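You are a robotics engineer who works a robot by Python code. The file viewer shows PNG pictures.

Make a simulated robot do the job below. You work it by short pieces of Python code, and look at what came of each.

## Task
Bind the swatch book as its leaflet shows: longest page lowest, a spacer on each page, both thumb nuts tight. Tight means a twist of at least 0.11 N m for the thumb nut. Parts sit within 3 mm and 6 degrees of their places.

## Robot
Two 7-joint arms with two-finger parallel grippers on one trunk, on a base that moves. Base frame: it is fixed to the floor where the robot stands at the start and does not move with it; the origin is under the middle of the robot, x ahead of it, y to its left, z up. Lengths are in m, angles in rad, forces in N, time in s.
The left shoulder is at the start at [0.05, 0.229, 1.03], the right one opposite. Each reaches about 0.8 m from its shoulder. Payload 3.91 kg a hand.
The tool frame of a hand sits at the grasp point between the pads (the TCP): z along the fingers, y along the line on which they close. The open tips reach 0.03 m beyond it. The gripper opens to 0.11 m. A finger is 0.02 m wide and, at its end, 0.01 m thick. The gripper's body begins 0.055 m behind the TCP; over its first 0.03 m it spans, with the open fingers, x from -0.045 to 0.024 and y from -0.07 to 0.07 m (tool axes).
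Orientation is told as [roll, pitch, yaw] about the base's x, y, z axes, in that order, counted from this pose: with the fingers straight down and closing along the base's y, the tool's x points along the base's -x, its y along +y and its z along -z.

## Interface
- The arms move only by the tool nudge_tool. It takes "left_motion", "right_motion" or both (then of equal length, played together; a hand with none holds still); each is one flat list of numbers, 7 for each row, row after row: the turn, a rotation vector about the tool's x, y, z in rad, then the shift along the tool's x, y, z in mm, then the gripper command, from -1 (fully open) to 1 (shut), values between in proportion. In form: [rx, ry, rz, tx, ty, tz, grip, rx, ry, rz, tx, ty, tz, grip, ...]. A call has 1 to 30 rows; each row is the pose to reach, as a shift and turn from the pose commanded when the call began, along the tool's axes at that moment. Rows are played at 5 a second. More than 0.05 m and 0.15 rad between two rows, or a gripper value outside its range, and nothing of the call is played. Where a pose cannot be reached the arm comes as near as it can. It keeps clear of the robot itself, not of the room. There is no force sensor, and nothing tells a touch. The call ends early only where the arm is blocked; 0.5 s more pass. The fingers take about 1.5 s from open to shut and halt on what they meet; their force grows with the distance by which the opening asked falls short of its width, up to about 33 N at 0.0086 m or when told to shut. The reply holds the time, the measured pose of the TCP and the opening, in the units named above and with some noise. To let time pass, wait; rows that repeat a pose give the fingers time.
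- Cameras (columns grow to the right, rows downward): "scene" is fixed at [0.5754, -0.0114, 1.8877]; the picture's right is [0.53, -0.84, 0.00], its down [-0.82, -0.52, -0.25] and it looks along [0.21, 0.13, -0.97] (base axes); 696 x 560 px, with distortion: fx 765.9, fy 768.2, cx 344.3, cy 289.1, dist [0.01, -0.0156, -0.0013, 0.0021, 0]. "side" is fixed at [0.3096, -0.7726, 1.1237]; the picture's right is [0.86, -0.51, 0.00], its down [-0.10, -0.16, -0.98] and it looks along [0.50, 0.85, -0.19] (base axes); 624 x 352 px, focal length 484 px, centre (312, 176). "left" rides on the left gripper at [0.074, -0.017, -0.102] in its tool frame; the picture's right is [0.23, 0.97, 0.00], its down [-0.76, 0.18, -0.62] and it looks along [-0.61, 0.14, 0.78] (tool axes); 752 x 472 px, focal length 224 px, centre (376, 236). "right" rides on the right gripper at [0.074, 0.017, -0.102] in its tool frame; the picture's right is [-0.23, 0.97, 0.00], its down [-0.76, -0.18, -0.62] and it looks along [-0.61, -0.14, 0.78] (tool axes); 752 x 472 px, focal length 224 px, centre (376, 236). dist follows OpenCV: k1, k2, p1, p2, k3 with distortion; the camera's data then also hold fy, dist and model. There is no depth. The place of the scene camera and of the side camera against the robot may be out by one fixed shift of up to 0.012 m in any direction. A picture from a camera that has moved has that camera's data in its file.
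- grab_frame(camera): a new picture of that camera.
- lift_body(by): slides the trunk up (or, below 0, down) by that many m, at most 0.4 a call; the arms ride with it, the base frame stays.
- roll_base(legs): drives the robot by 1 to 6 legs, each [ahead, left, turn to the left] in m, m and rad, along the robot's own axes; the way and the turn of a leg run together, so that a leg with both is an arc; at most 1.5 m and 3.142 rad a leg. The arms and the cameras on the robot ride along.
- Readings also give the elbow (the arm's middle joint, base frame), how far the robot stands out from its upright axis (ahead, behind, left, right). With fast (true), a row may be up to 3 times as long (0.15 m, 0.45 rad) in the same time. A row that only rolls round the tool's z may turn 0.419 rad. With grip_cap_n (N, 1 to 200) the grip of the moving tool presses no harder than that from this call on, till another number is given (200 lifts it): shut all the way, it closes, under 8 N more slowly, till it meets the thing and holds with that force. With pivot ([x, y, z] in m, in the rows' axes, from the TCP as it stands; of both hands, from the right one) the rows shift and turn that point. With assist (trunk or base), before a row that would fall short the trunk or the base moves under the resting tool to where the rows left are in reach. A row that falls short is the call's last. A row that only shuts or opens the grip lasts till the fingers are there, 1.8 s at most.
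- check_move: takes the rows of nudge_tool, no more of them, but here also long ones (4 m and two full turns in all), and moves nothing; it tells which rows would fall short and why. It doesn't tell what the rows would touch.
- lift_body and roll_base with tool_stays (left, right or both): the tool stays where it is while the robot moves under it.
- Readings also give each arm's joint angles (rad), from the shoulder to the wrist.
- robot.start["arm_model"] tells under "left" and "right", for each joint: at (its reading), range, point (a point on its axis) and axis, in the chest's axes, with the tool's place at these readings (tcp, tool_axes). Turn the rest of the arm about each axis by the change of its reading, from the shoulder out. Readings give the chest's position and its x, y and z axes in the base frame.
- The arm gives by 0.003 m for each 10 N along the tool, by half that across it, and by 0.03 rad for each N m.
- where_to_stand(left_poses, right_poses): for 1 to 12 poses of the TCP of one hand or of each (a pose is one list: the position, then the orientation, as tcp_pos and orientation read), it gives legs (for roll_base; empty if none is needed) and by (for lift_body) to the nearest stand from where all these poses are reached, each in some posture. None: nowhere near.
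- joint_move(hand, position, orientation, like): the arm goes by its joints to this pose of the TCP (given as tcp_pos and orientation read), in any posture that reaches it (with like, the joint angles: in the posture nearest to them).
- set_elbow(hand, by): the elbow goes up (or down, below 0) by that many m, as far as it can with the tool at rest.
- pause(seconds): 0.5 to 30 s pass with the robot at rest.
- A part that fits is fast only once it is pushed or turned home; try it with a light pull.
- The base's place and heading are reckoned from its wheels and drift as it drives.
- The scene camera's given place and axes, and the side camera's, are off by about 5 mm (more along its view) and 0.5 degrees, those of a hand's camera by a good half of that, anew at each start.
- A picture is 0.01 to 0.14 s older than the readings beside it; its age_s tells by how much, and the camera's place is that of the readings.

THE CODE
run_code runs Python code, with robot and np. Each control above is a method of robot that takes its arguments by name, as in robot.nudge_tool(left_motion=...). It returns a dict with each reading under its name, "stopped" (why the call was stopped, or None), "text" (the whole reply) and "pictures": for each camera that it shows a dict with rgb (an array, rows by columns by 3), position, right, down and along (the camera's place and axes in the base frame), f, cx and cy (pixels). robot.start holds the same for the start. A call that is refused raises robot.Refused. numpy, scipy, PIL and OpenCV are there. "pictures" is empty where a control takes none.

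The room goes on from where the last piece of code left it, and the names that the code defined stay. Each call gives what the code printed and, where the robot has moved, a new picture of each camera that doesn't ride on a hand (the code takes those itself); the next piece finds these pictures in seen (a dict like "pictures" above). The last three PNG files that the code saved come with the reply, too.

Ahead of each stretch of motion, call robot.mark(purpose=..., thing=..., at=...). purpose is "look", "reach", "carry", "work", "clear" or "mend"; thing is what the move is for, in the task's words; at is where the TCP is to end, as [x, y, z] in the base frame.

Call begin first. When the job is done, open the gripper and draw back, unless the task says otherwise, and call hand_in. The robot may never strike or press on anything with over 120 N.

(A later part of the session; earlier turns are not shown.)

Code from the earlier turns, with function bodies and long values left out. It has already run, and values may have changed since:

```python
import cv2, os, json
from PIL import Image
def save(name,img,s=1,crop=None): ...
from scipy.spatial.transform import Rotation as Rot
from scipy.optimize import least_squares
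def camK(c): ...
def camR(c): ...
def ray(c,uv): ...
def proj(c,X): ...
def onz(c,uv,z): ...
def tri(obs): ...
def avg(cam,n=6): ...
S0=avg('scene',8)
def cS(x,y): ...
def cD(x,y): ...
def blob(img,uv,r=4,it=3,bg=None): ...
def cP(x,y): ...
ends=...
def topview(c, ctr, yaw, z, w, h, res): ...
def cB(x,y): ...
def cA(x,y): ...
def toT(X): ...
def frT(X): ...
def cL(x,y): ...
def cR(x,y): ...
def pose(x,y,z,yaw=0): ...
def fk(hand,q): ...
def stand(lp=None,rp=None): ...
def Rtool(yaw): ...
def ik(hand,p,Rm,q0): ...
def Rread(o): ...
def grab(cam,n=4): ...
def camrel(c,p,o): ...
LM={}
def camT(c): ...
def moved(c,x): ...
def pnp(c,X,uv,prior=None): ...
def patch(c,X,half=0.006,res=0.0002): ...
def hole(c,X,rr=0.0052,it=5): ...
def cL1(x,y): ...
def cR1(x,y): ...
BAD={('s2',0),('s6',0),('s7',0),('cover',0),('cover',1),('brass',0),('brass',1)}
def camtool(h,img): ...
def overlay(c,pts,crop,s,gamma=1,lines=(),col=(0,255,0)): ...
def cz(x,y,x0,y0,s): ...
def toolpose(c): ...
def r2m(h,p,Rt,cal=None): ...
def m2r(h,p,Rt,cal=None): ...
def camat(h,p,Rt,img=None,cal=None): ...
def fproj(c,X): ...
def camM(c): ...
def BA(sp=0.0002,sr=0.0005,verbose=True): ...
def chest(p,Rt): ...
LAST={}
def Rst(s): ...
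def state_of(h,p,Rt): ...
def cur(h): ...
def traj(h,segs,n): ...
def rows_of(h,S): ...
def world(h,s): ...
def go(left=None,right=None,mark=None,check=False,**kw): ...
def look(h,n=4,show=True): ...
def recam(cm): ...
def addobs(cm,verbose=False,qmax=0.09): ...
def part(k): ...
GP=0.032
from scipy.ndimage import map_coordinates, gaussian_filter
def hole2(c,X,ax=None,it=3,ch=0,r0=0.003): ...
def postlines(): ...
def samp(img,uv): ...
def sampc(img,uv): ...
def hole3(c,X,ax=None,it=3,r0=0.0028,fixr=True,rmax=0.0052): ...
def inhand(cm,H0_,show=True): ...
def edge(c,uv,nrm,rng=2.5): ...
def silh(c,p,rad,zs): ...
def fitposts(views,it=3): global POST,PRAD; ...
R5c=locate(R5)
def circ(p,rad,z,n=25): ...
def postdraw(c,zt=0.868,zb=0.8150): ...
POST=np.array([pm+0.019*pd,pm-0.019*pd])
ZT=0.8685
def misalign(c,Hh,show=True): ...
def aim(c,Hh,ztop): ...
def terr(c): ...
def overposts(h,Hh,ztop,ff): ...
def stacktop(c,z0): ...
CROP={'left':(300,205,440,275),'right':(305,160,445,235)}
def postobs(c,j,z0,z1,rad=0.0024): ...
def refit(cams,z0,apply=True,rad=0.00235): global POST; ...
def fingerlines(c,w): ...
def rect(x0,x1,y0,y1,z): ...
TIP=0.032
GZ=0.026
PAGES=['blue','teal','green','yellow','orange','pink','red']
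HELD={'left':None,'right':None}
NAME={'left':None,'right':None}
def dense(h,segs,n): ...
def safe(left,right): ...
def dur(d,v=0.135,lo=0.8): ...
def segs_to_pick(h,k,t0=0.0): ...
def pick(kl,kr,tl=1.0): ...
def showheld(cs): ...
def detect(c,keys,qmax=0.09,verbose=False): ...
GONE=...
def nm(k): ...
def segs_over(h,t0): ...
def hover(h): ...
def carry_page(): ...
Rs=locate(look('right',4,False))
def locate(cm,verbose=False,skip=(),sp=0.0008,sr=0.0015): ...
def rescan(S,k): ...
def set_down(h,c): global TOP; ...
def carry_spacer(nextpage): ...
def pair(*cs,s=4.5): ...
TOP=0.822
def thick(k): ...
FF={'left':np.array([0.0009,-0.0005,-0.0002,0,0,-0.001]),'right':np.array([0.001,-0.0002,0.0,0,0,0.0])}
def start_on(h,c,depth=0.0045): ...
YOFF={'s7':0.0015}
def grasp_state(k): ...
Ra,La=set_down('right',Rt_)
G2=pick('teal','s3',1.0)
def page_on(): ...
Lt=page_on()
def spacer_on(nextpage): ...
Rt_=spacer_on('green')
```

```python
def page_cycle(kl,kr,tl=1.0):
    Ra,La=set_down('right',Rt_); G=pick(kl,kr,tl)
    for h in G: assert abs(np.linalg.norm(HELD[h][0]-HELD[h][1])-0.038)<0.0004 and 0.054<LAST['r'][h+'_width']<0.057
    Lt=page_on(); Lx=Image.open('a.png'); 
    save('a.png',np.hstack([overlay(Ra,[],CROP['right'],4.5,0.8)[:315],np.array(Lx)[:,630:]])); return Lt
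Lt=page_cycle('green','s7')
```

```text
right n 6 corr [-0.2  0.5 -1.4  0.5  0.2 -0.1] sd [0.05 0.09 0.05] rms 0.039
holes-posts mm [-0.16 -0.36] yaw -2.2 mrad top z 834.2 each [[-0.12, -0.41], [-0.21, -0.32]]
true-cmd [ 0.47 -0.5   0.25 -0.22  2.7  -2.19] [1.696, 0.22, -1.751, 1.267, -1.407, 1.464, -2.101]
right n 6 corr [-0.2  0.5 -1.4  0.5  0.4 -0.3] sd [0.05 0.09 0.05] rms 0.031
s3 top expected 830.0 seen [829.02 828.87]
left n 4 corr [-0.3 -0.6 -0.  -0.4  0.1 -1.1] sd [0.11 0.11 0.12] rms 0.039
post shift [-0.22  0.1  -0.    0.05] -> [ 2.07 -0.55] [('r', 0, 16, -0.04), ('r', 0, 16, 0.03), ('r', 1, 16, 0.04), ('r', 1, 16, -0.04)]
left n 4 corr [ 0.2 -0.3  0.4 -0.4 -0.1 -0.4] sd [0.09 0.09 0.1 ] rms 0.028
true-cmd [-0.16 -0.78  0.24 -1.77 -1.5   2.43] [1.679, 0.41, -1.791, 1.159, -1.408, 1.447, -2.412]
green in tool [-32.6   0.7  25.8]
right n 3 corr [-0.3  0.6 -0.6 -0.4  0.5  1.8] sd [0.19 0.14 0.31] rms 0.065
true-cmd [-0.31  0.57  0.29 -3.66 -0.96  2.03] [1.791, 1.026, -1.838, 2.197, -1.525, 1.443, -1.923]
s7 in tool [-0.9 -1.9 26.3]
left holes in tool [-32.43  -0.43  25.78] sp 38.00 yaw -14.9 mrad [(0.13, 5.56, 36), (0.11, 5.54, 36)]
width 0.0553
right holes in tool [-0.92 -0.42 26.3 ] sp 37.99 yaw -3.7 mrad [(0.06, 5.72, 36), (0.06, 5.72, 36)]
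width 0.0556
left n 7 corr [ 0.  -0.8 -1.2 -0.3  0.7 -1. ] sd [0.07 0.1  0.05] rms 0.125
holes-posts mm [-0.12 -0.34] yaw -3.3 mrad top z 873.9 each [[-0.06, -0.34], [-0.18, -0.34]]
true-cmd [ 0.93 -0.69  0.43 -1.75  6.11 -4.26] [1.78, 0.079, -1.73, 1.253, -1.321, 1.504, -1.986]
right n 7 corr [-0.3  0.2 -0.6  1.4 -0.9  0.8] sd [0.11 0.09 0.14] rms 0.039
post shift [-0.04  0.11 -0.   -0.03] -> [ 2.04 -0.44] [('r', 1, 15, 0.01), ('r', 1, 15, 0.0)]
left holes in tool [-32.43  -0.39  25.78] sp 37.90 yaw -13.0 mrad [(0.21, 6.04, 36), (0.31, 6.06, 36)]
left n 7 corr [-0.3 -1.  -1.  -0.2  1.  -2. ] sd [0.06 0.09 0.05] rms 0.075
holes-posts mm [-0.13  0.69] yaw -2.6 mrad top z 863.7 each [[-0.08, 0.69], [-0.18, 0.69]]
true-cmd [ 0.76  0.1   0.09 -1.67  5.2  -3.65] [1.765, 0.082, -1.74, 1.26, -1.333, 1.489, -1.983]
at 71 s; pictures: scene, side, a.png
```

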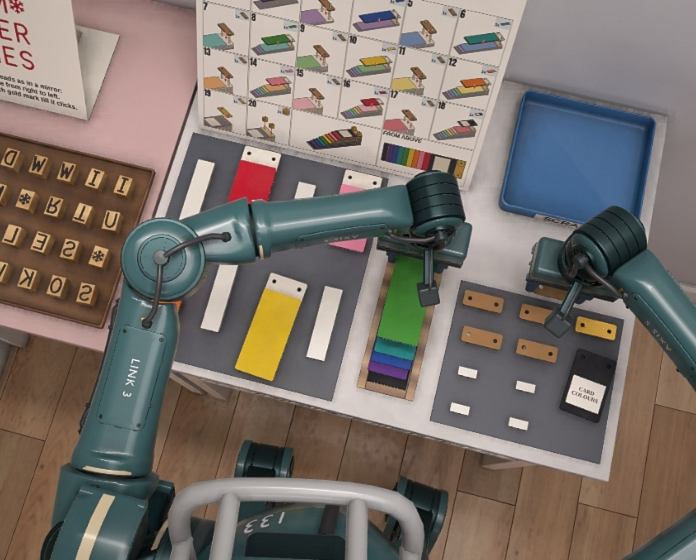

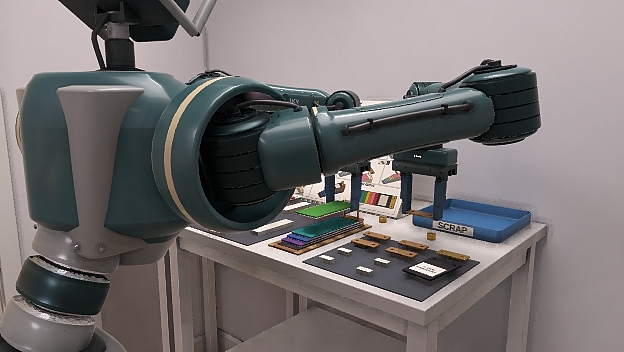

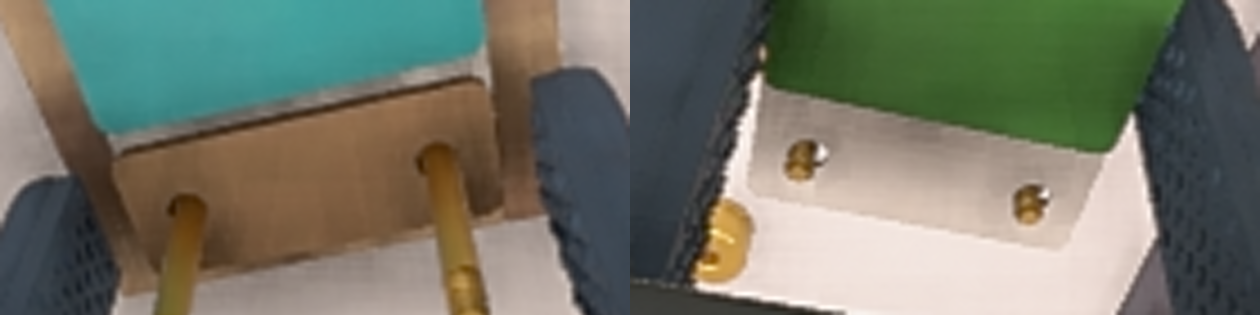

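```python
REF={'left':[],'right':[]}
_locate0=locate
def locate(cm,*a,**k):
    c=_locate0(cm,*a,**k)
    if len(c['det'])>=5 and c['sd'][:3].max()<0.00015: REF[c['cam']].append(c)
    return c
REF['left'].append(Lt); REF['right'].append(Rt_)
Rt_=spacer_on('yellow')
```

```text
left n 5 corr [-0.8 -0.3  0.1 -0.  -0.  -1.7] sd [0.05 0.09 0.05] rms 0.07
holes-posts mm [-0.78  0.12] yaw -3.2 mrad top z 838.3 each [[-0.72, 0.12], [-0.84, 0.12]]
true-cmd [ 0.13 -0.14  1.53 -3.06  7.88 -4.25] [1.723, 0.08, -1.761, 1.265, -1.363, 1.45, -1.976]
left n 6 corr [ 0.2 -0.4 -0.1 -0.6 -0.1 -0.8] sd [0.05 0.09 0.05] rms 0.104
green top expected 832.0 seen [831.22 831.52]
right n 6 corr [-0.2  0.2 -0.6  0.3 -0.3  0.3] sd [0.13 0.12 0.14] rms 0.043
post shift [-0.12 -0.05  0.   -0.04] -> [ 1.92 -0.49] [('l', 0, 29, -0.02), ('l', 0, 29, 0.03), ('l', 1, 29, 0.07), ('l', 1, 29, -0.04)]
right n 10 corr [-0.1  0.6 -1.2  0.2  1.2  1.4] sd [0.09 0.08 0.04] rms 0.049
post shift [0. 0. 0. 0.] -> [ 1.92 -0.49] []
holes-posts mm [-0.83 -0.7 ] yaw 1.1 mrad top z 874.9 each [[-0.85, -0.71], [-0.81, -0.69]]
true-cmd [ 0.15 -0.96  0.39  2.3  -0.85  1.09] [1.78, 0.222, -1.735, 1.264, -1.34, 1.52, -2.121]
right holes in tool [-0.43 -0.22 26.3 ] sp 37.38 yaw -27.1 mrad [(0.56, 5.94, 36), (0.58, 5.19, 36)]
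right n 9 corr [ 0.3  0.9  0.6  0.1  0.9 -0.6] sd [0.08 0.08 0.04] rms 0.035
holes-posts mm [-0.88  0.63] yaw 1.9 mrad top z 863.8 each [[-0.92, 0.62], [-0.85, 0.64]]
true-cmd [-0.18  0.15  0.2   2.52 -1.08  1.88] [1.763, 0.22, -1.742, 1.269, -1.353, 1.503, -2.115]
at 77 s; pictures: scene, side, a.png
```

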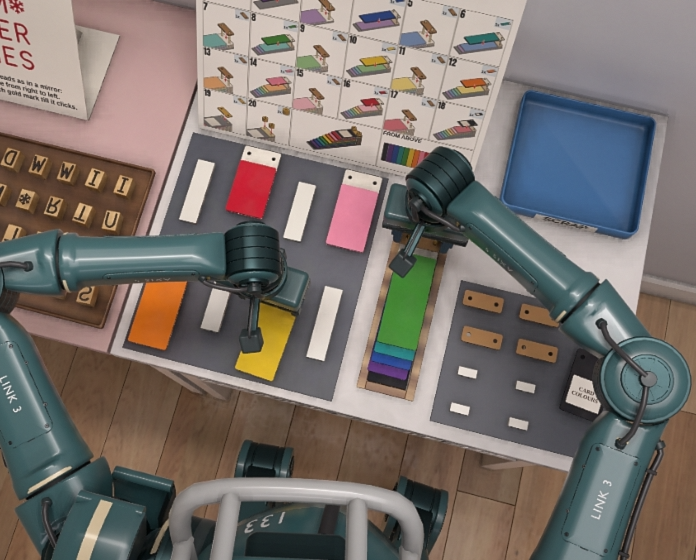

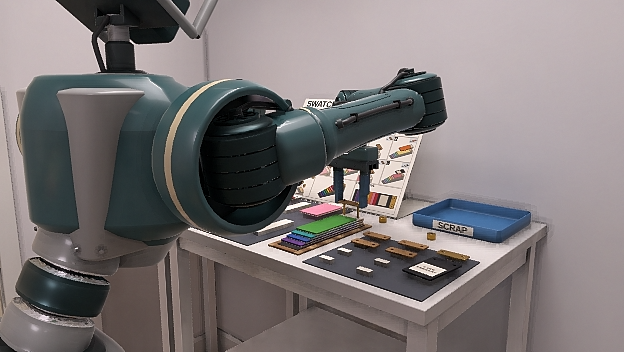

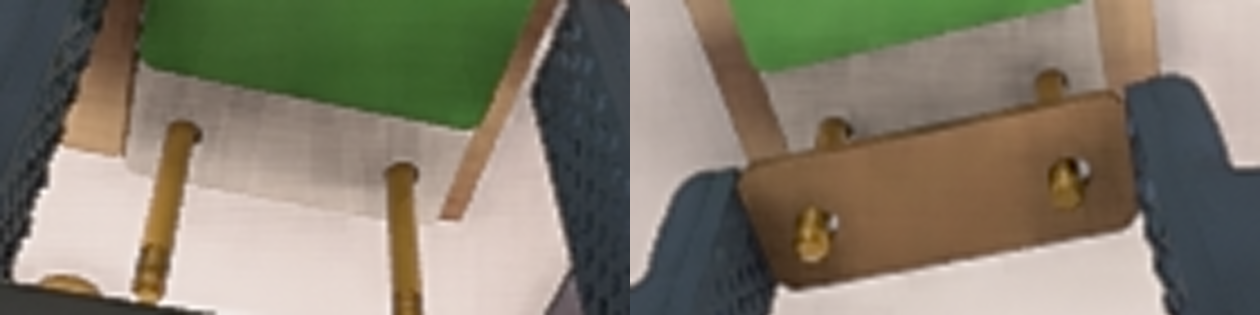

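```python
FF={'left':np.array([0.0007,-0.0003,0.0,0,0,-0.002]),'right':np.array([0.0005,-0.0001,0.0,0,0,0.0])}
S1=avg('scene',4)
for k in('s6','s2','s1'): print(k,np.round(rescan(S1,k)[0][:,:2]*1e3,2).tolist())
print('cover',np.round((np.abs(S1['rgb']-S0['rgb'])[385:420,565:590]).mean(),1))
def set_down(h,c):
    global TOP
    Hh=HELD[h]; k=NAME[h]; s=cur(h); e,ey,Xm=misalign(c,Hh,False)
    z=TOP+TIP+(0.0016 if k in ends else 0.001); T=0.2*np.ceil((s[2]-z)/0.04/0.2+1)
    go(**{h:[(0,T,dict(z=z,x=s[0]-0.4*e[0],y=s[1]-0.4*e[1]))]},mark=('carry',nm(k),h))
    c1=locate(look(h,3,False)); misalign(c1,Hh); e=terr(c1); assert e[2]<0.003,'hand held up'
    go(**{h:[(0,0.2,dict(w=0.066))]},mark=('clear',nm(k),h)); HELD[h]=None
    c2=locate(look(h,4,False)); TOP+=thick(k); print(k,'top expected %.1f seen'%(TOP*1e3),stacktop(c2,TOP))
    o='right' if h=='left' else 'left'; c3=locate(look(o,4,False)); refit([c for c in(c2,c3) if c['sd'][:3].max()<0.0003],TOP+0.005); return c2,c3
Lt=page_cycle('yellow','s6')
```

```text
s6 [[-0.08, -0.17], [-0.05, -0.0]]
s2 [[0.2, 0.29], [0.0, 0.0]]
s1 [[-0.1, 0.02], [-0.07, 0.02]]
cover 30.0
right n 6 corr [-0.5 -0.3 -0.9  1.   2.9  0.2] sd [0.06 0.09 0.05] rms 0.056
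holes-posts mm [-0.02  0.37] yaw 1.8 mrad top z 838.2 each [[-0.05, 0.36], [0.02, 0.38]]
true-cmd [ 0.34  0.16 -0.54  1.96 -0.47  1.83] [1.721, 0.22, -1.761, 1.271, -1.382, 1.463, -2.112]
right n 6 corr [-0.3 -0.4 -1.   1.1  3.1  0.2] sd [0.06 0.09 0.05] rms 0.068
s7 top expected 835.0 seen [833.87 834.17]
left n 5 corr [-0.9  0.4  0.4 -1.4  0.   1.4] sd [0.09 0.09 0.09] rms 0.064
post shift [-0.46 -0.04 -0.    0.03] -> [ 1.45 -0.53] [('r', 0, 13, 0.02), ('r', 0, 13, 0.04), ('r', 1, 13, 0.01), ('r', 1, 13, 0.01)]
left n 4 corr [ 0.8 -0.2  0.4 -0.2 -0.1 -0.2] sd [0.16 0.08 0.18] rms 0.043
true-cmd [ 0.13  0.33  0.16  0.16 -2.58 -0.78] [1.789, 0.728, -1.831, 2.035, -1.477, 1.398, -1.944]
yellow in tool [-32.3  -0.3  25.7]
right n 6 corr [ 0.7 -0.2  0.  -0.5  0.2  0.1] sd [0.09 0.05 0.12] rms 0.032
true-cmd [-0.28  0.38  0.47  3.74  0.75 -2.57] [1.794, 0.937, -1.843, 1.977, -1.482, 1.433, -2.107]
s6 in tool [-0.8 -0.5 26.5]
left holes in tool [-32.39   0.05  25.74] sp 38.06 yaw -0.5 mrad [(0.07, 5.57, 36), (0.1, 5.53, 36)]
width 0.0556
right holes in tool [-0.73 -0.41 26.46] sp 37.92 yaw 8.1 mrad [(0.09, 5.81, 36), (0.05, 5.74, 36)]
width 0.0557
left n 6 corr [ 0.2  0.2  0.1  0.9 -0.2 -0.2] sd [0.11 0.1  0.09] rms 0.03
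holes-posts mm [-0.14  0.8 ] yaw 2.2 mrad top z 873.0 each [[-0.18, 0.82], [-0.09, 0.77]]
true-cmd [ 0.52  0.38 -0.59  1.56 -1.92  0.19] [1.792, 0.08, -1.744, 1.26, -1.312, 1.497, -1.991]
right n 6 corr [ 0.2 -0.  -0.4 -0.7  0.3  1.3] sd [0.12 0.09 0.17] rms 0.028
post shift [-0.02  0.05 -0.    0.04] -> [ 1.43 -0.48] [('r', 1, 16, -0.0), ('r', 1, 16, 0.05)]
left holes in tool [-32.31   0.12  25.74] sp 38.09 yaw -1.9 mrad [(0.35, 5.92, 36), (0.41, 6.12, 36)]
left n 5 corr [-0.7 -0.1 -1.7 -0.3  0.2  0.7] sd [0.1  0.09 0.09] rms 0.036
holes-posts mm [ 0.22 -0.18] yaw 1.7 mrad top z 864.8 each [[0.19, -0.15], [0.26, -0.21]]
true-cmd [ 0.86 -0.22  0.18  1.41 -1.78 -0.31] [1.78, 0.077, -1.751, 1.262, -1.323, 1.484, -1.988]
at 88 s; pictures: scene, side, a.png
```

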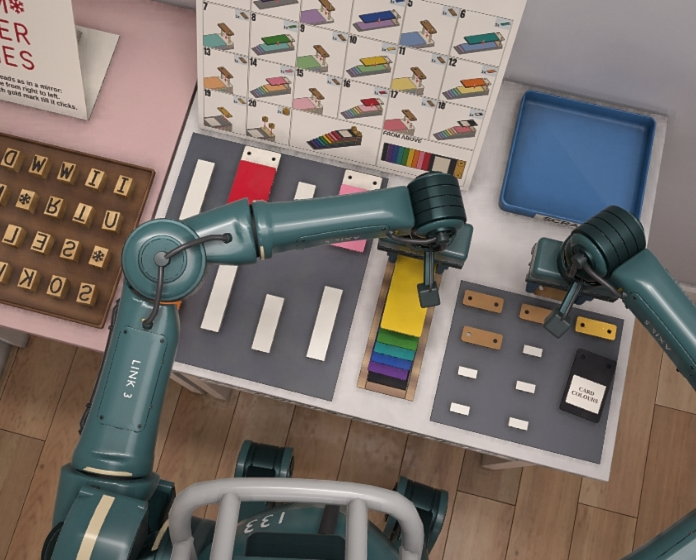

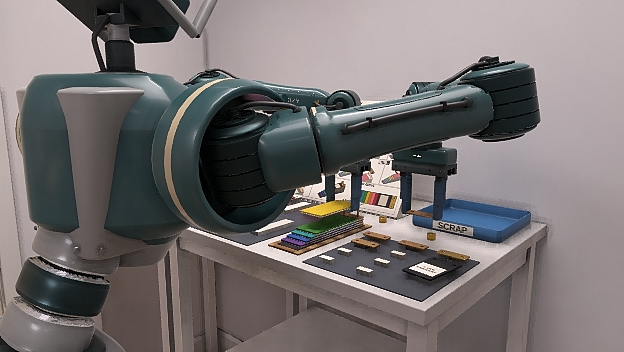

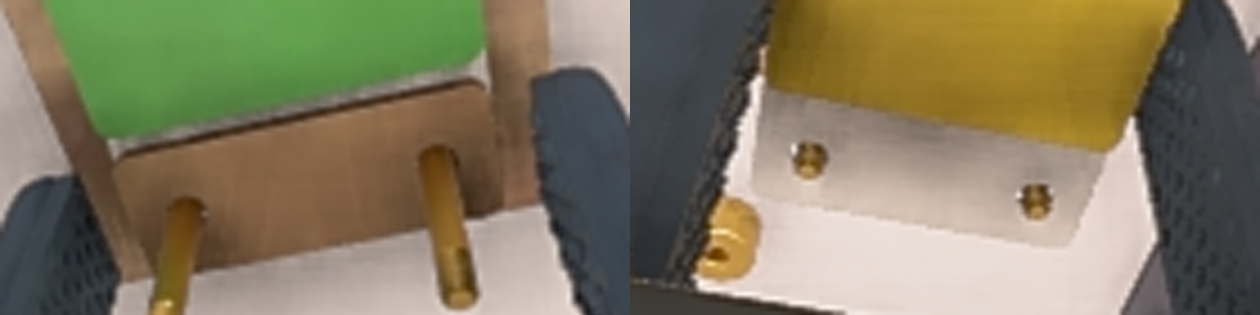

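```python
def static_ok(X,side):
    x,y=X[:2]
    return (-0.25<x<0.108) and (0.05<y<0.385 or -0.32<y<-0.045)
def gray(c): return gaussian_filter(c['rgb'].astype(np.float32).mean(2),0.6)
def handmask(c):
    m=np.zeros((472,752),np.uint8); h=c['cam']
    poly=np.array([[150,275],[255,245],[290,170],[460,195],[500,300],[560,340],[752,400],[752,472],[0,472],[0,380]]) 
    if h=='right': poly[:,0]=751-poly[:,0]
    cv2.fillPoly(m,[poly.astype(np.int32)],1); return m
def feats(ref):
    if 'feats' not in ref:
        g=gray(ref); pts=cv2.goodFeaturesToTrack(g,120,0.03,7,mask=1-handmask(ref),blockSize=5); out=[]
        for p in pts.reshape(-1,2):
            if not(10<p[0]<741 and 10<p[1]<460): continue
            X=onz(ref,p,0.818)
            if static_ok(X,0) and (X-ref['position'])@ref['along']>0: out.append((p,X))
        ref['feats']=out; ref['g']=g
    return ref['feats']
def match(ref,c,g):
    res=[]; a=np.arange(-5,6); dx,dy=np.meshgrid(a,a); D=np.c_[dx.ravel(),dy.ravel()]
    for p,X in feats(ref):
        q=fproj(c,X)
        if not(10<q[0]<741 and 10<q[1]<460): continue
        uvr=fproj(ref,onz(c,q+D,0.818)); T=map_coordinates(ref['g'],[uvr[:,1],uvr[:,0]],order=1); T=T-T.mean(); nT=np.linalg.norm(T)
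        if nT<100: continue
        d=np.zeros(2)
        for it in range(8):
            U=q+d+D; f=lambda o: map_coordinates(g,[U[:,1]+o[1],U[:,0]+o[0]],order=1)
            I=f((0,0)); J=np.c_[f((.5,0))-f((-.5,0)),f((0,.5))-f((0,-.5))]
            A=np.c_[J,-T,-np.ones(len(T))]; x=np.linalg.lstsq(A,-I,rcond=None)[0]; d+=np.clip(x[:2],-1,1)
        I=I-I.mean(); ncc=I@T/(np.linalg.norm(I)*nT+1e-9); ev=np.linalg.eigvalsh(J.T@J)
        if ncc>0.985 and np.abs(d).max()<4 and ev[0]>0.06*ev[1]: res.append((X,q+d))
    return res
def locate2(cm,refs=None,useholes=True,sp=0.0008,sr=0.0015):
    h=cm['cam']; cm=recam(cm); p0,R0_=cm['tp'],cm['tR']; g=gray(cm)
    mk=lambda x: camat(h,p0+x[:3],Rot.from_rotvec(x[3:]).as_matrix()@R0_,cm['rgb'])
    if refs is None:
        ds=[np.linalg.norm(r_['tp']-p0)+0.1*np.linalg.norm(Rot.from_matrix(r_['tR']@R0_.T).as_rotvec()) for r_ in REF[h]]
        refs=[REF[h][i] for i in np.argsort(ds)[:3] if ds[i]<0.02]
    c=cm; det={}
    for it in range(2):
        M=[m for r_ in refs for m in match(r_,c,g)]; w=[1/(0.15*np.sqrt(max(len(refs),1)))]*len(M)
        if useholes:
            det=detect(c,[k for k in LM if k not in BAD and k[0] not in GONE]); M+=[(LM[k],uv) for k,uv in det.items()]; w+=[1/0.12]*len(det)
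        if not M: print(h,'no landmarks'); cm['det']={}; cm['sd']=np.r_[[sp]*3,[sr]*3]; return cm
        X=np.array([m[0] for m in M]); uv=np.array([m[1] for m in M]); w=np.array(w); w0=w.copy(); x=np.zeros(6)
        for k in range(6):
            s=least_squares(lambda x: np.r_[((fproj(mk(x),X)-uv)*w[:,None]).ravel(),x[:3]/sp,x[3:]/sr],x,x_scale=1e-3); x=s.x
            e=np.linalg.norm(fproj(mk(x),X)-uv,axis=1); w=w0/(1+(e/(0.8 if k<2 else 0.35))**2)
        c=dict(cm); c.update(mk(x)); c['tp']=p0+x[:3]; c['tR']=Rot.from_rotvec(x[3:]).as_matrix()@R0_
    sd=np.sqrt(np.diag(np.linalg.inv(s.jac.T@s.jac))); c['det']=det; c['dx']=x; c['sd']=sd; c['X']=X[e<0.4]; c.pop('feats',None); c.pop('g',None)
    print(h,'n',len(det),'+',len(M)-len(det),'in',int((e<0.4).sum()),'corr',np.round(x*1e3,1),'sd',np.round(sd[:3]*1e3,2),'med',round(float(np.median(e)),3))
    return c
for h in REF:
    print(h,[np.round(r_['tp']*1e3,0).tolist() for r_ in REF[h]])
t1=locate2(Lt,[REF['left'][0]],False); print((t1['tp']-Lt['tp'])*1e3)
t2=locate2(Rt_,[REF['right'][0]],False); print((t2['tp']-Rt_['tp'])*1e3)
save('a.png',np.vstack([overlay(t1,t1['X'],(0,0,752,330),1.3),overlay(t2,t2['X'],(0,0,752,330),1.3)]))
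```

```text
left [[-30.0, 0.0, 890.0], [-31.0, -0.0, 864.0], [-31.0, -0.0, 864.0], [-132.0, 184.0, 878.0], [-31.0, 0.0, 899.0], [-31.0, -1.0, 890.0]]
right [[1.0, -0.0, 890.0], [-30.0, -190.0, 907.0], [0.0, -1.0, 901.0], [0.0, 0.0, 890.0], [1.0, 0.0, 864.0], [1.0, 0.0, 865.0], [-104.0, -193.0, 851.0]]
left n 0 + 47 in 42 corr [-0.8 -0.  -1.6 -0.2  1.8  1.4] sd [0.03 0.04 0.03] med 0.096
[-0.0655  0.0691  0.1078]
right n 0 + 39 in 38 corr [ 0.3  0.9  0.6  0.1  1.  -0.7] sd [0.05 0.05 0.04] med 0.078
[-0.0637  0.0213  0.0365]
at 88 s; pictures: a.png
```

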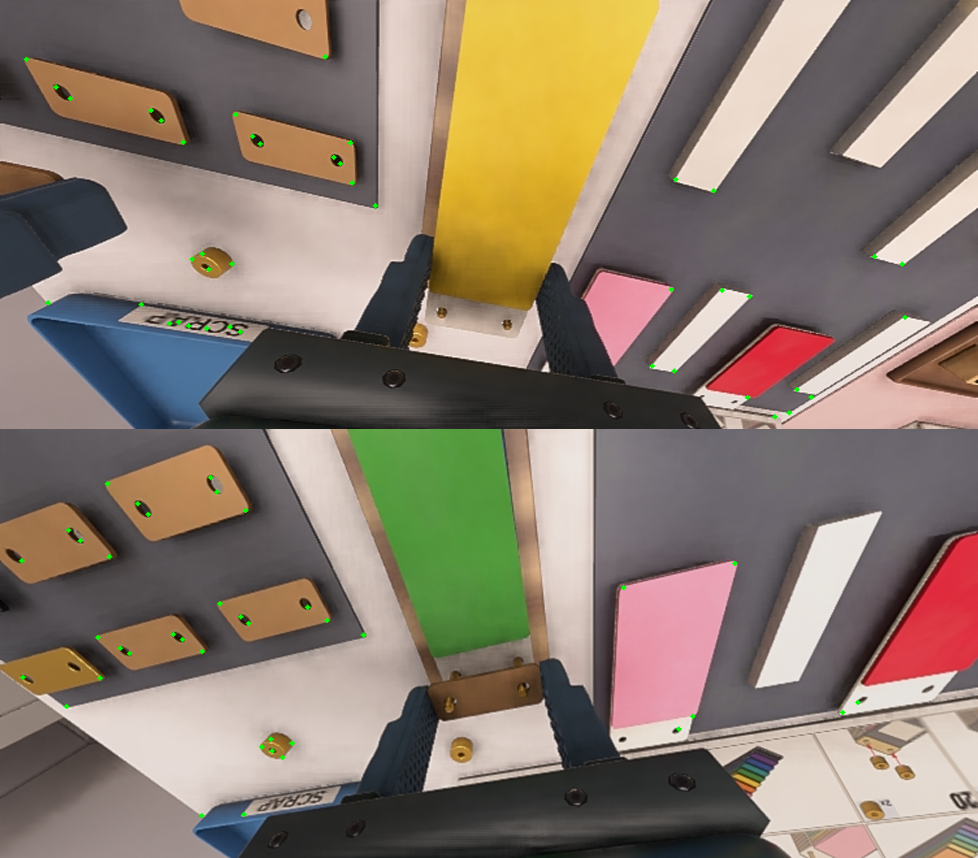

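```python
def locate(cm,*a,**k):
    h=cm['cam']; c0=recam(cm); ds=np.array([np.linalg.norm(r_['tp']-c0['tp'])+0.1*np.linalg.norm(Rot.from_matrix(r_['tR']@c0['tR'].T).as_rotvec()) for r_ in REF[h]])
    near=[i for i in range(len(ds)) if ds[i]<max(0.004,ds.min()+0.003) and ds[i]<0.02]
    idx=sorted(set(near[-2:]+near[:1]))
    c=locate2(cm,[REF[h][i] for i in idx]) if idx else _locate0(cm)
    if c['sd'][:3].max()<0.00015: c.pop('feats',None); REF[h].append(c)
    return c
Rt_=spacer_on('orange')
```

```text
left n 4 + 64 in 61 corr [ 0.2  0.8 -0.4  0.2  0.9 -1.8] sd [0.03 0.04 0.03] med 0.128
holes-posts mm [-0.52 -0.55] yaw 1.8 mrad top z 843.3 each [[-0.56, -0.52], [-0.49, -0.57]]
true-cmd [ 0.25 -0.67  0.42  1.99  0.02 -0.23] [1.745, 0.077, -1.772, 1.271, -1.349, 1.45, -1.979]
left n 4 + 55 in 57 corr [ 0.2  0.8 -0.4  0.1  0.8 -1.8] sd [0.02 0.03 0.02] med 0.057
yellow top expected 837.0 seen [835.43 835.63]
right n 5 + 32 in 37 corr [ 0.3  0.2 -0.5 -2.   1.4  0.6] sd [0.08 0.06 0.05] med 0.054
post shift [ 0.   -0.07 -0.   -0.03] -> [ 1.43 -0.54] [('l', 0, 24, 0.01), ('l', 0, 24, 0.02), ('l', 1, 24, 0.05), ('l', 1, 24, -0.02)]
right n 9 + 41 in 50 corr [-0.  -0.1  0.6  1.5  1.1  1.4] sd [0.04 0.04 0.02] med 0.077
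post shift [0. 0. 0. 0.] -> [ 1.43 -0.54] []
holes-posts mm [-0.61  0.3 ] yaw 3.4 mrad top z 874.5 each [[-0.67, 0.26], [-0.54, 0.34]]
true-cmd [-0.17  0.11 -0.02  3.22 -2.5   3.41] [1.772, 0.222, -1.735, 1.267, -1.349, 1.513, -2.107]
right holes in tool [-0.83 -0.19 26.46] sp 37.56 yaw 14.0 mrad [(0.54, 5.96, 36), (0.61, 5.56, 36)]
right n 9 + 88 in 96 corr [-0.4  0.6  0.8  0.5  1.   2.1] sd [0.04 0.04 0.02] med 0.108
holes-posts mm [-0.24 -1.04] yaw 3.9 mrad top z 864.7 each [[-0.31, -1.08], [-0.17, -1.0]]
true-cmd [ 0.07 -1.07  0.63  3.39 -0.75  3.88] [1.756, 0.225, -1.742, 1.272, -1.36, 1.497, -2.107]
at 95 s; pictures: scene, side, a.png
```

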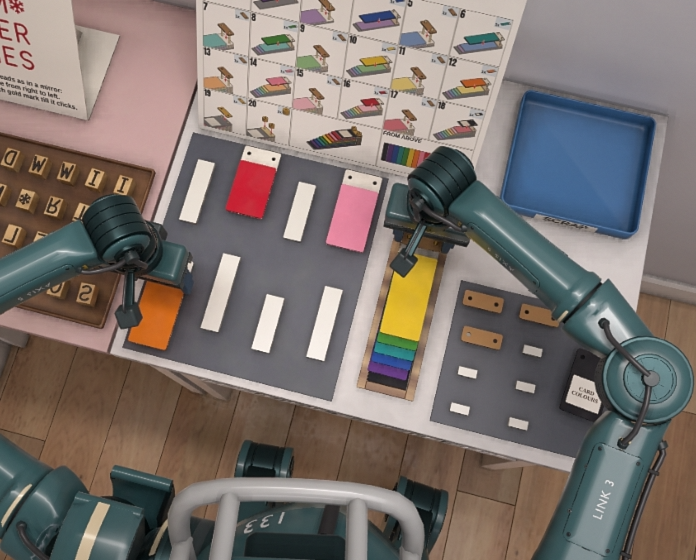

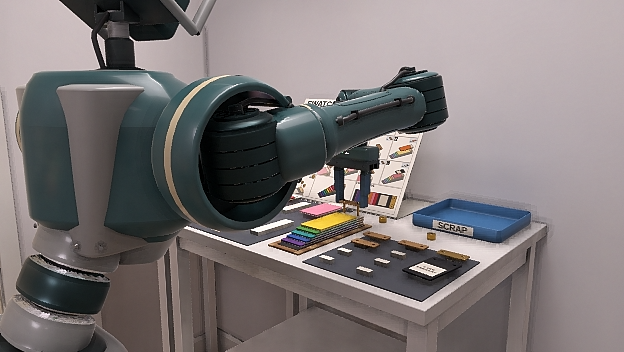

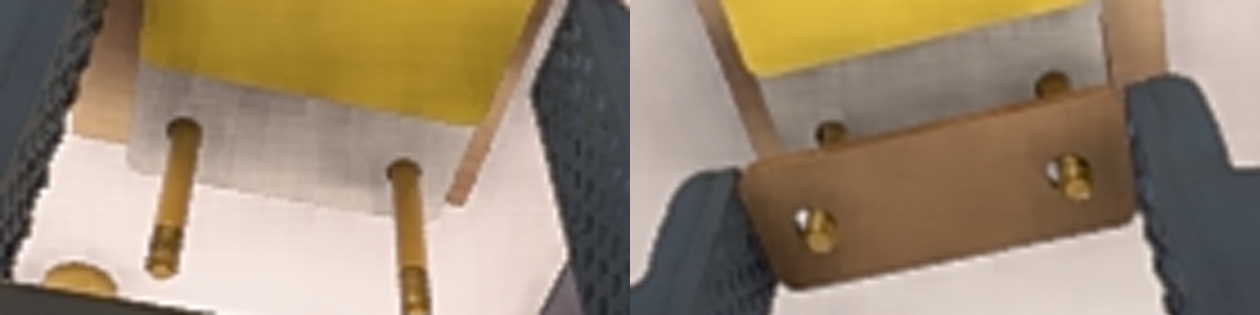

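```python
cs=[R5c,Rs if 'Rs' in globals() else R5c, REF['right'][-1], REF['right'][-3]]
print([np.round(c['tp'],3) for c in cs])
for k in('s2','brass','cover'):
    for j in(0,1):
        res=[]
        for c in cs:
            X=LM[(k,j)].copy()
            if (k,j)==('s2',0): X[0]-=0.002
            uv=fproj(c,X)
            if not(15<uv[0]<735 and 15<uv[1]<455): continue
            hh=hole3(c,X) if k!='cover' else hole2(dict(c,rgb=c['rgb']*3),X)
            if hh is not None: res.append(np.r_[np.round((hh[0]-LM[(k,j)])[:2]*1e3,2),round(hh[2],2)].tolist())
        print(k,j,res)
c=REF['right'][-3]
save('a.png',overlay(R5c,[],(190,0,550,200),3.5,0.6,[circ(LM[(k,j)],0.003,LM[(k,j)][2]) for k in('s2','brass','cover') for j in(0,1)]))
```

```text
[array([-0.031, -0.191,  0.905]), array([-0.031, -0.19 ,  0.908]), array([ 0.   , -0.001,  0.891]), array([-0.031, -0.19 ,  0.907])]
s2 0 [[-2.45, 0.02, 0.17], [-2.42, 0.01, 0.16], [-2.46, 0.14, 0.13], [-2.43, -0.02, 0.17]]
s2 1 [[0.01, -0.02, 0.08], [0.01, -0.03, 0.08], [-0.0, -0.07, 0.07], [0.01, 0.02, 0.08]]
brass 0 [[-0.01, 0.27, 0.34], [0.04, 0.12, 0.07], [0.24, 1.01, 0.6], [-0.0, 0.12, 0.1]]
brass 1 [[-0.04, 0.47, 0.28], [0.04, 0.37, 0.17], [0.23, 1.74, 0.59], [0.07, 0.23, 0.3]]
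cover 0 [[-0.28, 0.36, 0.07], [-0.24, 0.32, 0.06], [-0.34, 0.28, 0.05]]
cover 1 [[-0.26, 0.45, 0.06], [-0.3, 0.22, 0.11]]
at 95 s; pictures: a.png
```

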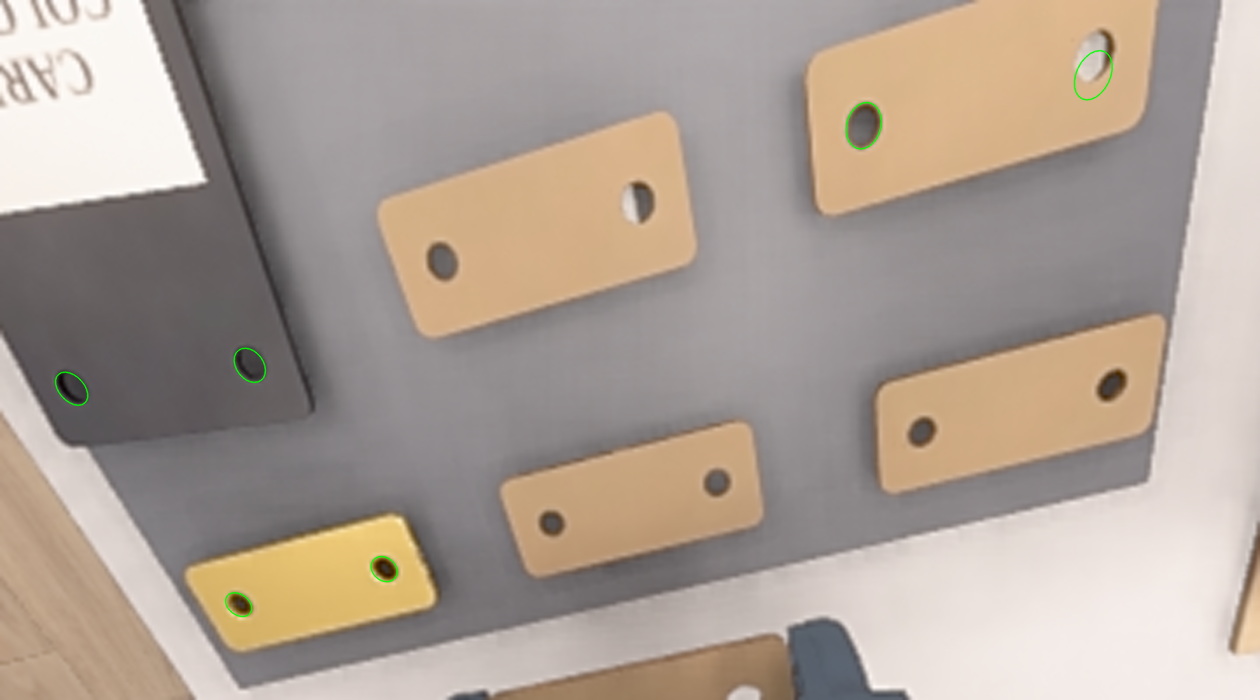

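```python
LM[('s2',0)]=LM[('s2',0)]+[-0.00244,0,0]
for j in(0,1): LM[('cover',j)]=LM[('cover',j)]+[-0.00027,0.0003,0]; LM[('brass',j)][2]=0.8239
print(part('s2'))
Lt=page_cycle('orange','s2')
```

```text
(array([-0.1047, -0.1153,  0.8247]), np.float64(-8.385731695281784e-05))
right n 6 + 80 in 74 corr [-0.4  0.3  0.7  0.5  0.8  2.1] sd [0.03 0.04 0.02] med 0.139
holes-posts mm [-0.64  0.66] yaw 3.6 mrad top z 844.0 each [[-0.71, 0.62], [-0.58, 0.71]]
true-cmd [-0.44  0.23  0.44  3.03 -1.01  3.61] [1.723, 0.222, -1.758, 1.278, -1.384, 1.464, -2.098]
right n 6 + 49 in 54 corr [-0.3  0.3  0.7  0.5  0.8  2.1] sd [0.03 0.03 0.02] med 0.061
s6 top expected 840.0 seen [838.34 838.7 ]
left n 3 corr [ 0.3 -0.  -0.5  0.4  0.3 -0.2] sd [0.22 0.13 0.35] rms 0.017
post shift [-0.15  0.11 -0.    0.07] -> [ 1.28 -0.43] [('r', 0, 9, -0.04), ('r', 0, 9, 0.07), ('r', 1, 15, 0.06), ('r', 1, 15, -0.05)]
left n 3 corr [ 0.2  0.6 -0.4 -0.5 -0.4  0.3] sd [0.22 0.1  0.29] rms 0.033
true-cmd [ 1.25  0.13  0.26 -2.53  5.25 -2.84] [1.854, 1.227, -1.906, 2.07, -1.515, 1.468, -2.327]
orange in tool [-31.4   0.   25.6]
right n 5 corr [-0.3  0.6 -0.3  0.4  0.4  0.7] sd [0.13 0.08 0.19] rms 0.026
true-cmd [-0.56 -0.92 -0.22  2.89 -2.8  -1.1 ] [1.801, 0.709, -1.852, 1.946, -1.456, 1.382, -1.927]
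s2 in tool [-1.   0.8 25.8]
left holes in tool [-31.43   0.19  25.59] sp 38.02 yaw 4.0 mrad [(0.08, 5.55, 36), (0.07, 5.53, 36)]
width 0.0556
right holes in tool [-0.97 -0.37 25.79] sp 37.97 yaw 1.8 mrad [(0.11, 5.98, 36), (0.06, 5.72, 36)]
width 0.0557
left n 6 + 41 in 41 corr [-0.3 -0.7 -0.9 -0.8 -0.2  0.2] sd [0.04 0.04 0.03] med 0.078
holes-posts mm [-0.62  0.36] yaw -1.1 mrad top z 873.6 each [[-0.6, 0.37], [-0.64, 0.36]]
true-cmd [ 0.04  0.13  0.03 -1.3  -1.55 -3.15] [1.787, 0.08, -1.74, 1.26, -1.319, 1.496, -1.998]
right n 5 + 64 in 68 corr [-0.5  0.1 -1.2 -0.8  0.7  0.3] sd [0.07 0.07 0.05] med 0.049
post shift [-0.01 -0.   -0.    0.12] -> [ 1.27 -0.44] [('r', 1, 10, 0.03), ('r', 1, 10, 0.04)]
left holes in tool [-31.36   0.22  25.59] sp 37.88 yaw 5.4 mrad [(0.33, 6.12, 36), (0.3, 6.03, 36)]
left n 5 + 87 in 80 corr [-0.9  0.9 -1.1  0.1  1.  -0.6] sd [0.03 0.04 0.03] med 0.138
holes-posts mm [-0.46  0.08] yaw -1.4 mrad top z 863.3 each [[-0.43, 0.09], [-0.49, 0.07]]
true-cmd [ 0.   -0.05 -0.69 -1.67 -1.73 -3.44] [1.772, 0.082, -1.749, 1.265, -1.332, 1.478, -1.995]
at 105 s; pictures: scene, side, a.png
```

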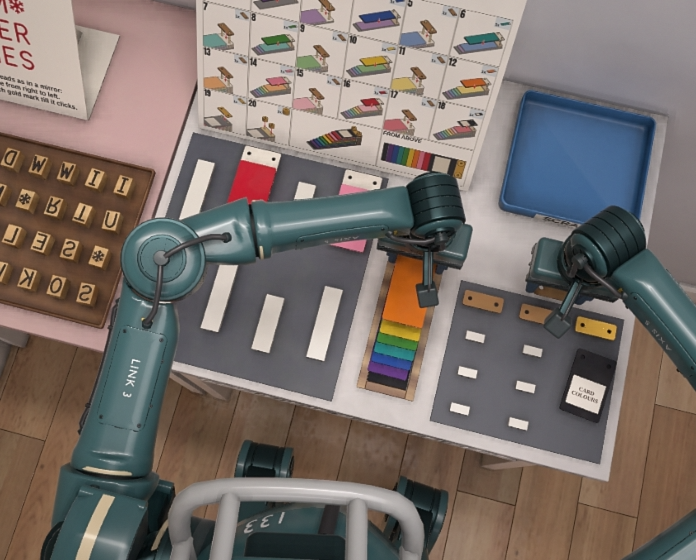

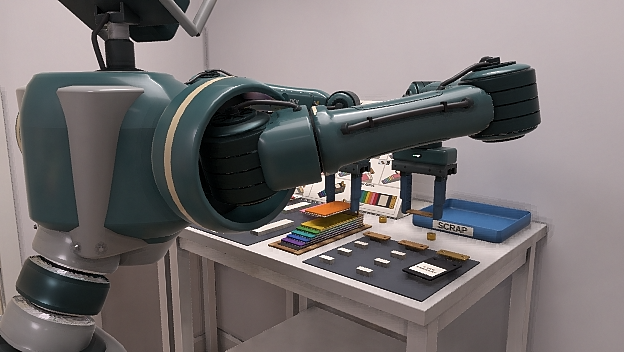

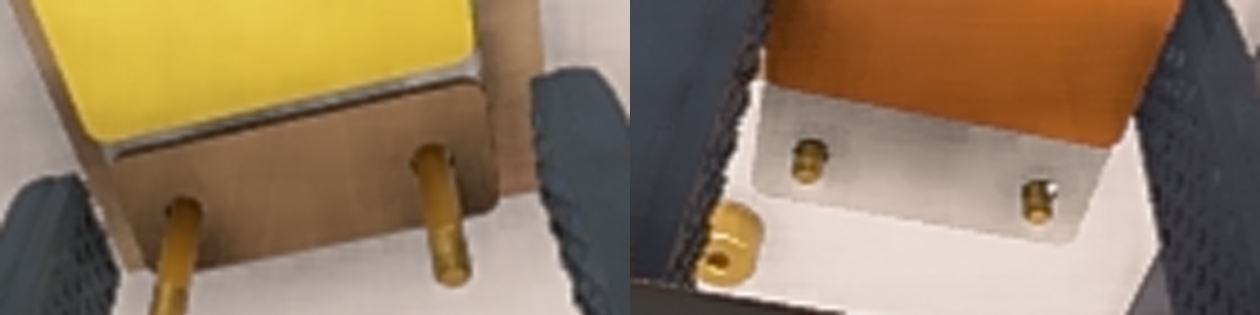

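```python
def tipx(c):
    out=[]
    for j in(0,1):
        uv=fproj(c,np.array([[*POST[j],0.8698],[POST[j][0]+0.001,POST[j][1],0.8698],[*POST[j],0.8708]])); t=uv[2]-uv[0]; t/=np.linalg.norm(t)
        off,g=edge(c,uv[:1],t[None],2.5); out.append(round(float(off[0]/((uv[1]-uv[0])@t)),2))
    return out
FF['right'][0]=0.0003; FF['left'][0]=0.0005
def spacer_on(nextpage):
    La,Ra=set_down('left',Lt); print('tip dx',tipx(La)); Rh=carry_spacer(nextpage); assert Rh['sd'][:3].max()<0.0003
    Hn=inhand(Rh,HELD['right']); assert np.abs(Hn-HELD['right']).max()<0.0015,'slipped'
    R_=start_on('right',Rh); pair(La,R_); return R_
Rt_=spacer_on('pink')
```

```text
left n 4 + 78 in 72 corr [ 0.7 -0.   0.2 -0.2  0.9 -1.6] sd [0.03 0.04 0.03] med 0.139
holes-posts mm [0.33 0.29] yaw -1.9 mrad top z 847.8 each [[0.37, 0.3], [0.3, 0.28]]
true-cmd [ 0.64  0.2  -0.22 -1.51 -0.51 -3.89] [1.756, 0.079, -1.782, 1.267, -1.333, 1.442, -1.997]
left n 4 + 58 in 61 corr [ 0.6 -0.1  0.3 -0.2  0.8 -1.6] sd [0.02 0.03 0.02] med 0.052
orange top expected 842.0 seen [842.04 841.94]
right n 4 + 108 in 109 corr [-0.5  0.1 -1.2 -0.9  0.7  0.3] sd [0.07 0.06 0.05] med 0.044
post shift [ 0.23  0.05 -0.   -0.04] -> [ 1.5  -0.39] [('l', 0, 19, -0.03), ('l', 0, 19, -0.01), ('l', 1, 19, 0.03), ('l', 1, 19, -0.01)]
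tip dx [0.36, 0.49]
right n 7 + 68 in 73 corr [-0.1 -0.4 -0.1  1.3 -1.4  0.1] sd [0.05 0.05 0.03] med 0.093
post shift [0. 0. 0. 0.] -> [ 1.5  -0.39] []
holes-posts mm [ 1.   -1.05] yaw -2.1 mrad top z 874.0 each [[1.04, -1.06], [0.96, -1.03]]
true-cmd [ 1.28 -1.08 -0.54 -2.38 -0.79 -2.13] [1.787, 0.216, -1.754, 1.257, -1.328, 1.511, -2.117]
right holes in tool [-1.02 -0.35 25.79] sp 37.73 yaw -1.1 mrad [(0.35, 5.94, 36), (0.52, 6.09, 36)]
right n 7 + 100 in 104 corr [ 0.8  0.3 -0.6  0.1  0.9  0.5] sd [0.04 0.05 0.03] med 0.096
holes-posts mm [-0.64  0.12] yaw -1.6 mrad top z 863.9 each [[-0.61, 0.11], [-0.67, 0.14]]
true-cmd [ 0.02 -0.31 -0.61 -2.81  0.03 -1.56] [1.773, 0.216, -1.761, 1.269, -1.34, 1.496, -2.107]
at 111 s; pictures: scene, side, a.png
```

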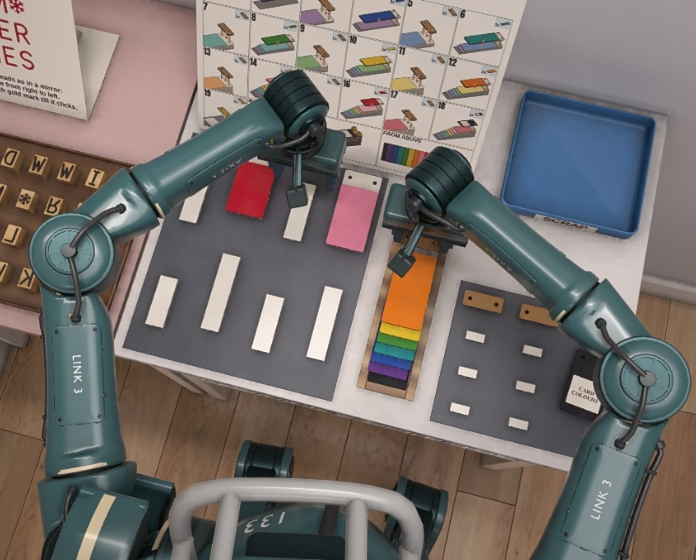

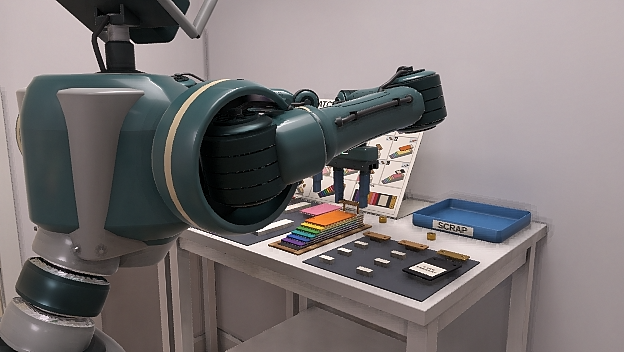

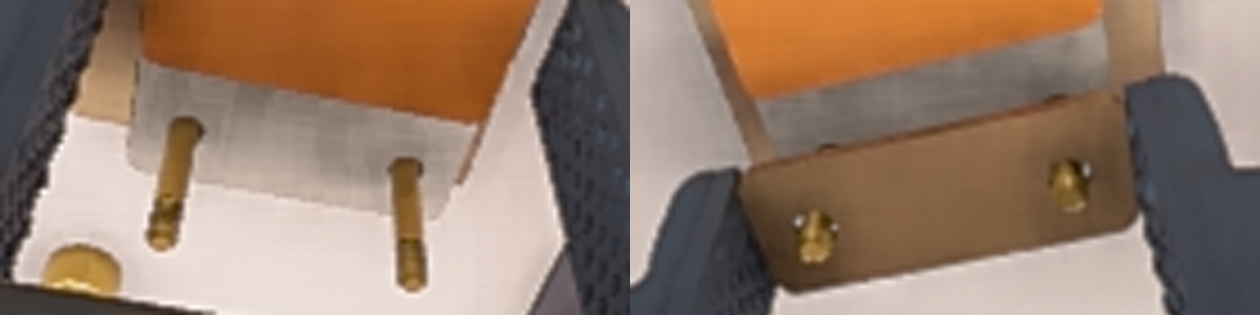

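```python
POST[:,0]+=0.00025
def segs_to_pick(h,k,t0=0.0):
    s=cur(h); g=grasp_state(k); atposts=abs(s[1])<0.02; T=dur(np.hypot(g['x']-s[0],g['y']-s[1])); segs=[]
    if atposts:
        zc=max(0.874,TOP+TIP+0.012); Tx=dur(abs(g['x']-s[0]),0.1); Ty=dur(abs(g['y']-s[1]),lo=1.0)
        segs=[(0,0.6,dict(z=zc)),(0.2,Tx,dict(x=g['x'])),(0.6,Ty,dict(y=g['y'],yaw=g['yaw'],rx=0,ry=0))]; t1=max(0.6+Ty,0.2+Tx)
    elif np.hypot(g['x']-s[0],g['y']-s[1])>0.004: segs=[(t0,T,dict(x=g['x'],y=g['y'],yaw=g['yaw'],rx=0,ry=0))]; t1=t0+T
    else: segs=[(t0,0.4,dict(x=g['x'],y=g['y'],yaw=g['yaw'],rx=0,ry=0))]; t1=t0+0.2
    return segs+[(t1-0.4,1.2,dict(z=g['z']))]
Lt=page_cycle('pink','s5',1.0)
```

```text
right n 6 + 64 in 66 corr [ 0.6 -0.  -0.4 -0.   1.7 -0.8] sd [0.04 0.05 0.03] med 0.183
holes-posts mm [-0.93  0.27] yaw -1.5 mrad top z 849.5 each [[-0.9, 0.26], [-0.95, 0.29]]
true-cmd [-0.36 -0.12  0.29 -2.52  0.47 -1.49] [1.749, 0.216, -1.772, 1.274, -1.358, 1.471, -2.103]
right n 6 + 58 in 63 corr [ 0.5 -0.1 -0.4 -0.1  1.6 -0.8] sd [0.02 0.03 0.02] med 0.074
s2 top expected 845.0 seen [842.81 843.21]
left n 2 corr [ 0.4 -0.7  0.   0.2 -0.1 -0.9] sd [0.14 0.19 0.15] rms 0.018
post shift [-0.4  -0.07 -0.    0.08] -> [ 1.35 -0.46] [('r', 0, 4, 0.05), ('r', 0, 4, 0.04), ('r', 1, 5, -0.05), ('r', 1, 5, -0.07)]
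left n 4 corr [-0.4 -0.5 -0.5 -0.7  0.1  1.1] sd [0.17 0.08 0.19] rms 0.043
true-cmd [ 0.19 -0.98 -0.33 -0.8  -0.63 -1.87] [1.688, 0.208, -1.808, 1.038, -1.363, 1.447, -2.346]
pink in tool [-32.3   1.1  25.2]
right n 4 corr [-0.   0.1 -1.  -0.3  0.  -0.1] sd [0.09 0.06 0.13] rms 0.025
true-cmd [-0.32 -0.21  0.39 -4.13 -2.74 -1.02] [1.792, 0.817, -1.862, 1.761, -1.449, 1.419, -2.218]
s5 in tool [-0.7  0.3 26.4]
left holes in tool [-32.24  -0.09  25.19] sp 38.00 yaw -1.1 mrad [(0.1, 5.56, 36), (0.07, 5.56, 36)]
width 0.0552
right holes in tool [-0.77 -0.4  26.39] sp 38.02 yaw 0.8 mrad [(0.06, 5.72, 36), (0.07, 5.77, 36)]
width 0.0554
left n 4 + 83 in 76 corr [-0.9 -0.6  0.  -2.3 -1.2 -1.1] sd [0.04 0.04 0.03] med 0.061
holes-posts mm [-0.54  0.63] yaw 3.2 mrad top z 874.3 each [[-0.6, 0.63], [-0.47, 0.63]]
true-cmd [-0.1   0.26  0.75 -1.39 -2.45  1.22] [1.801, 0.08, -1.759, 1.265, -1.3, 1.482, -1.991]
right n 2 + 100 in 101 corr [-0.9  0.7  0.3 -3.3  1.6 -0.7] sd [0.07 0.07 0.05] med 0.063
post shift [-0.02  0.02 -0.    0.16] -> [ 1.33 -0.44] [('r', 1, 4, -0.02), ('r', 1, 4, -0.08)]
left holes in tool [-32.19  -0.12  25.19] sp 37.99 yaw -0.7 mrad [(0.24, 6.06, 36), (0.25, 6.03, 36)]
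left n 3 + 131 in 111 corr [ 0.2 -0.1 -1.  -0.9 -1.4  1.8] sd [0.04 0.05 0.04] med 0.151
holes-posts mm [-0.24  0.6 ] yaw 2.7 mrad top z 863.6 each [[-0.29, 0.6], [-0.19, 0.59]]
true-cmd [ 0.07  0.48  0.41 -0.14 -1.59  0.69] [1.785, 0.08, -1.77, 1.269, -1.312, 1.466, -1.988]
at 121 s; pictures: scene, side, a.png
```

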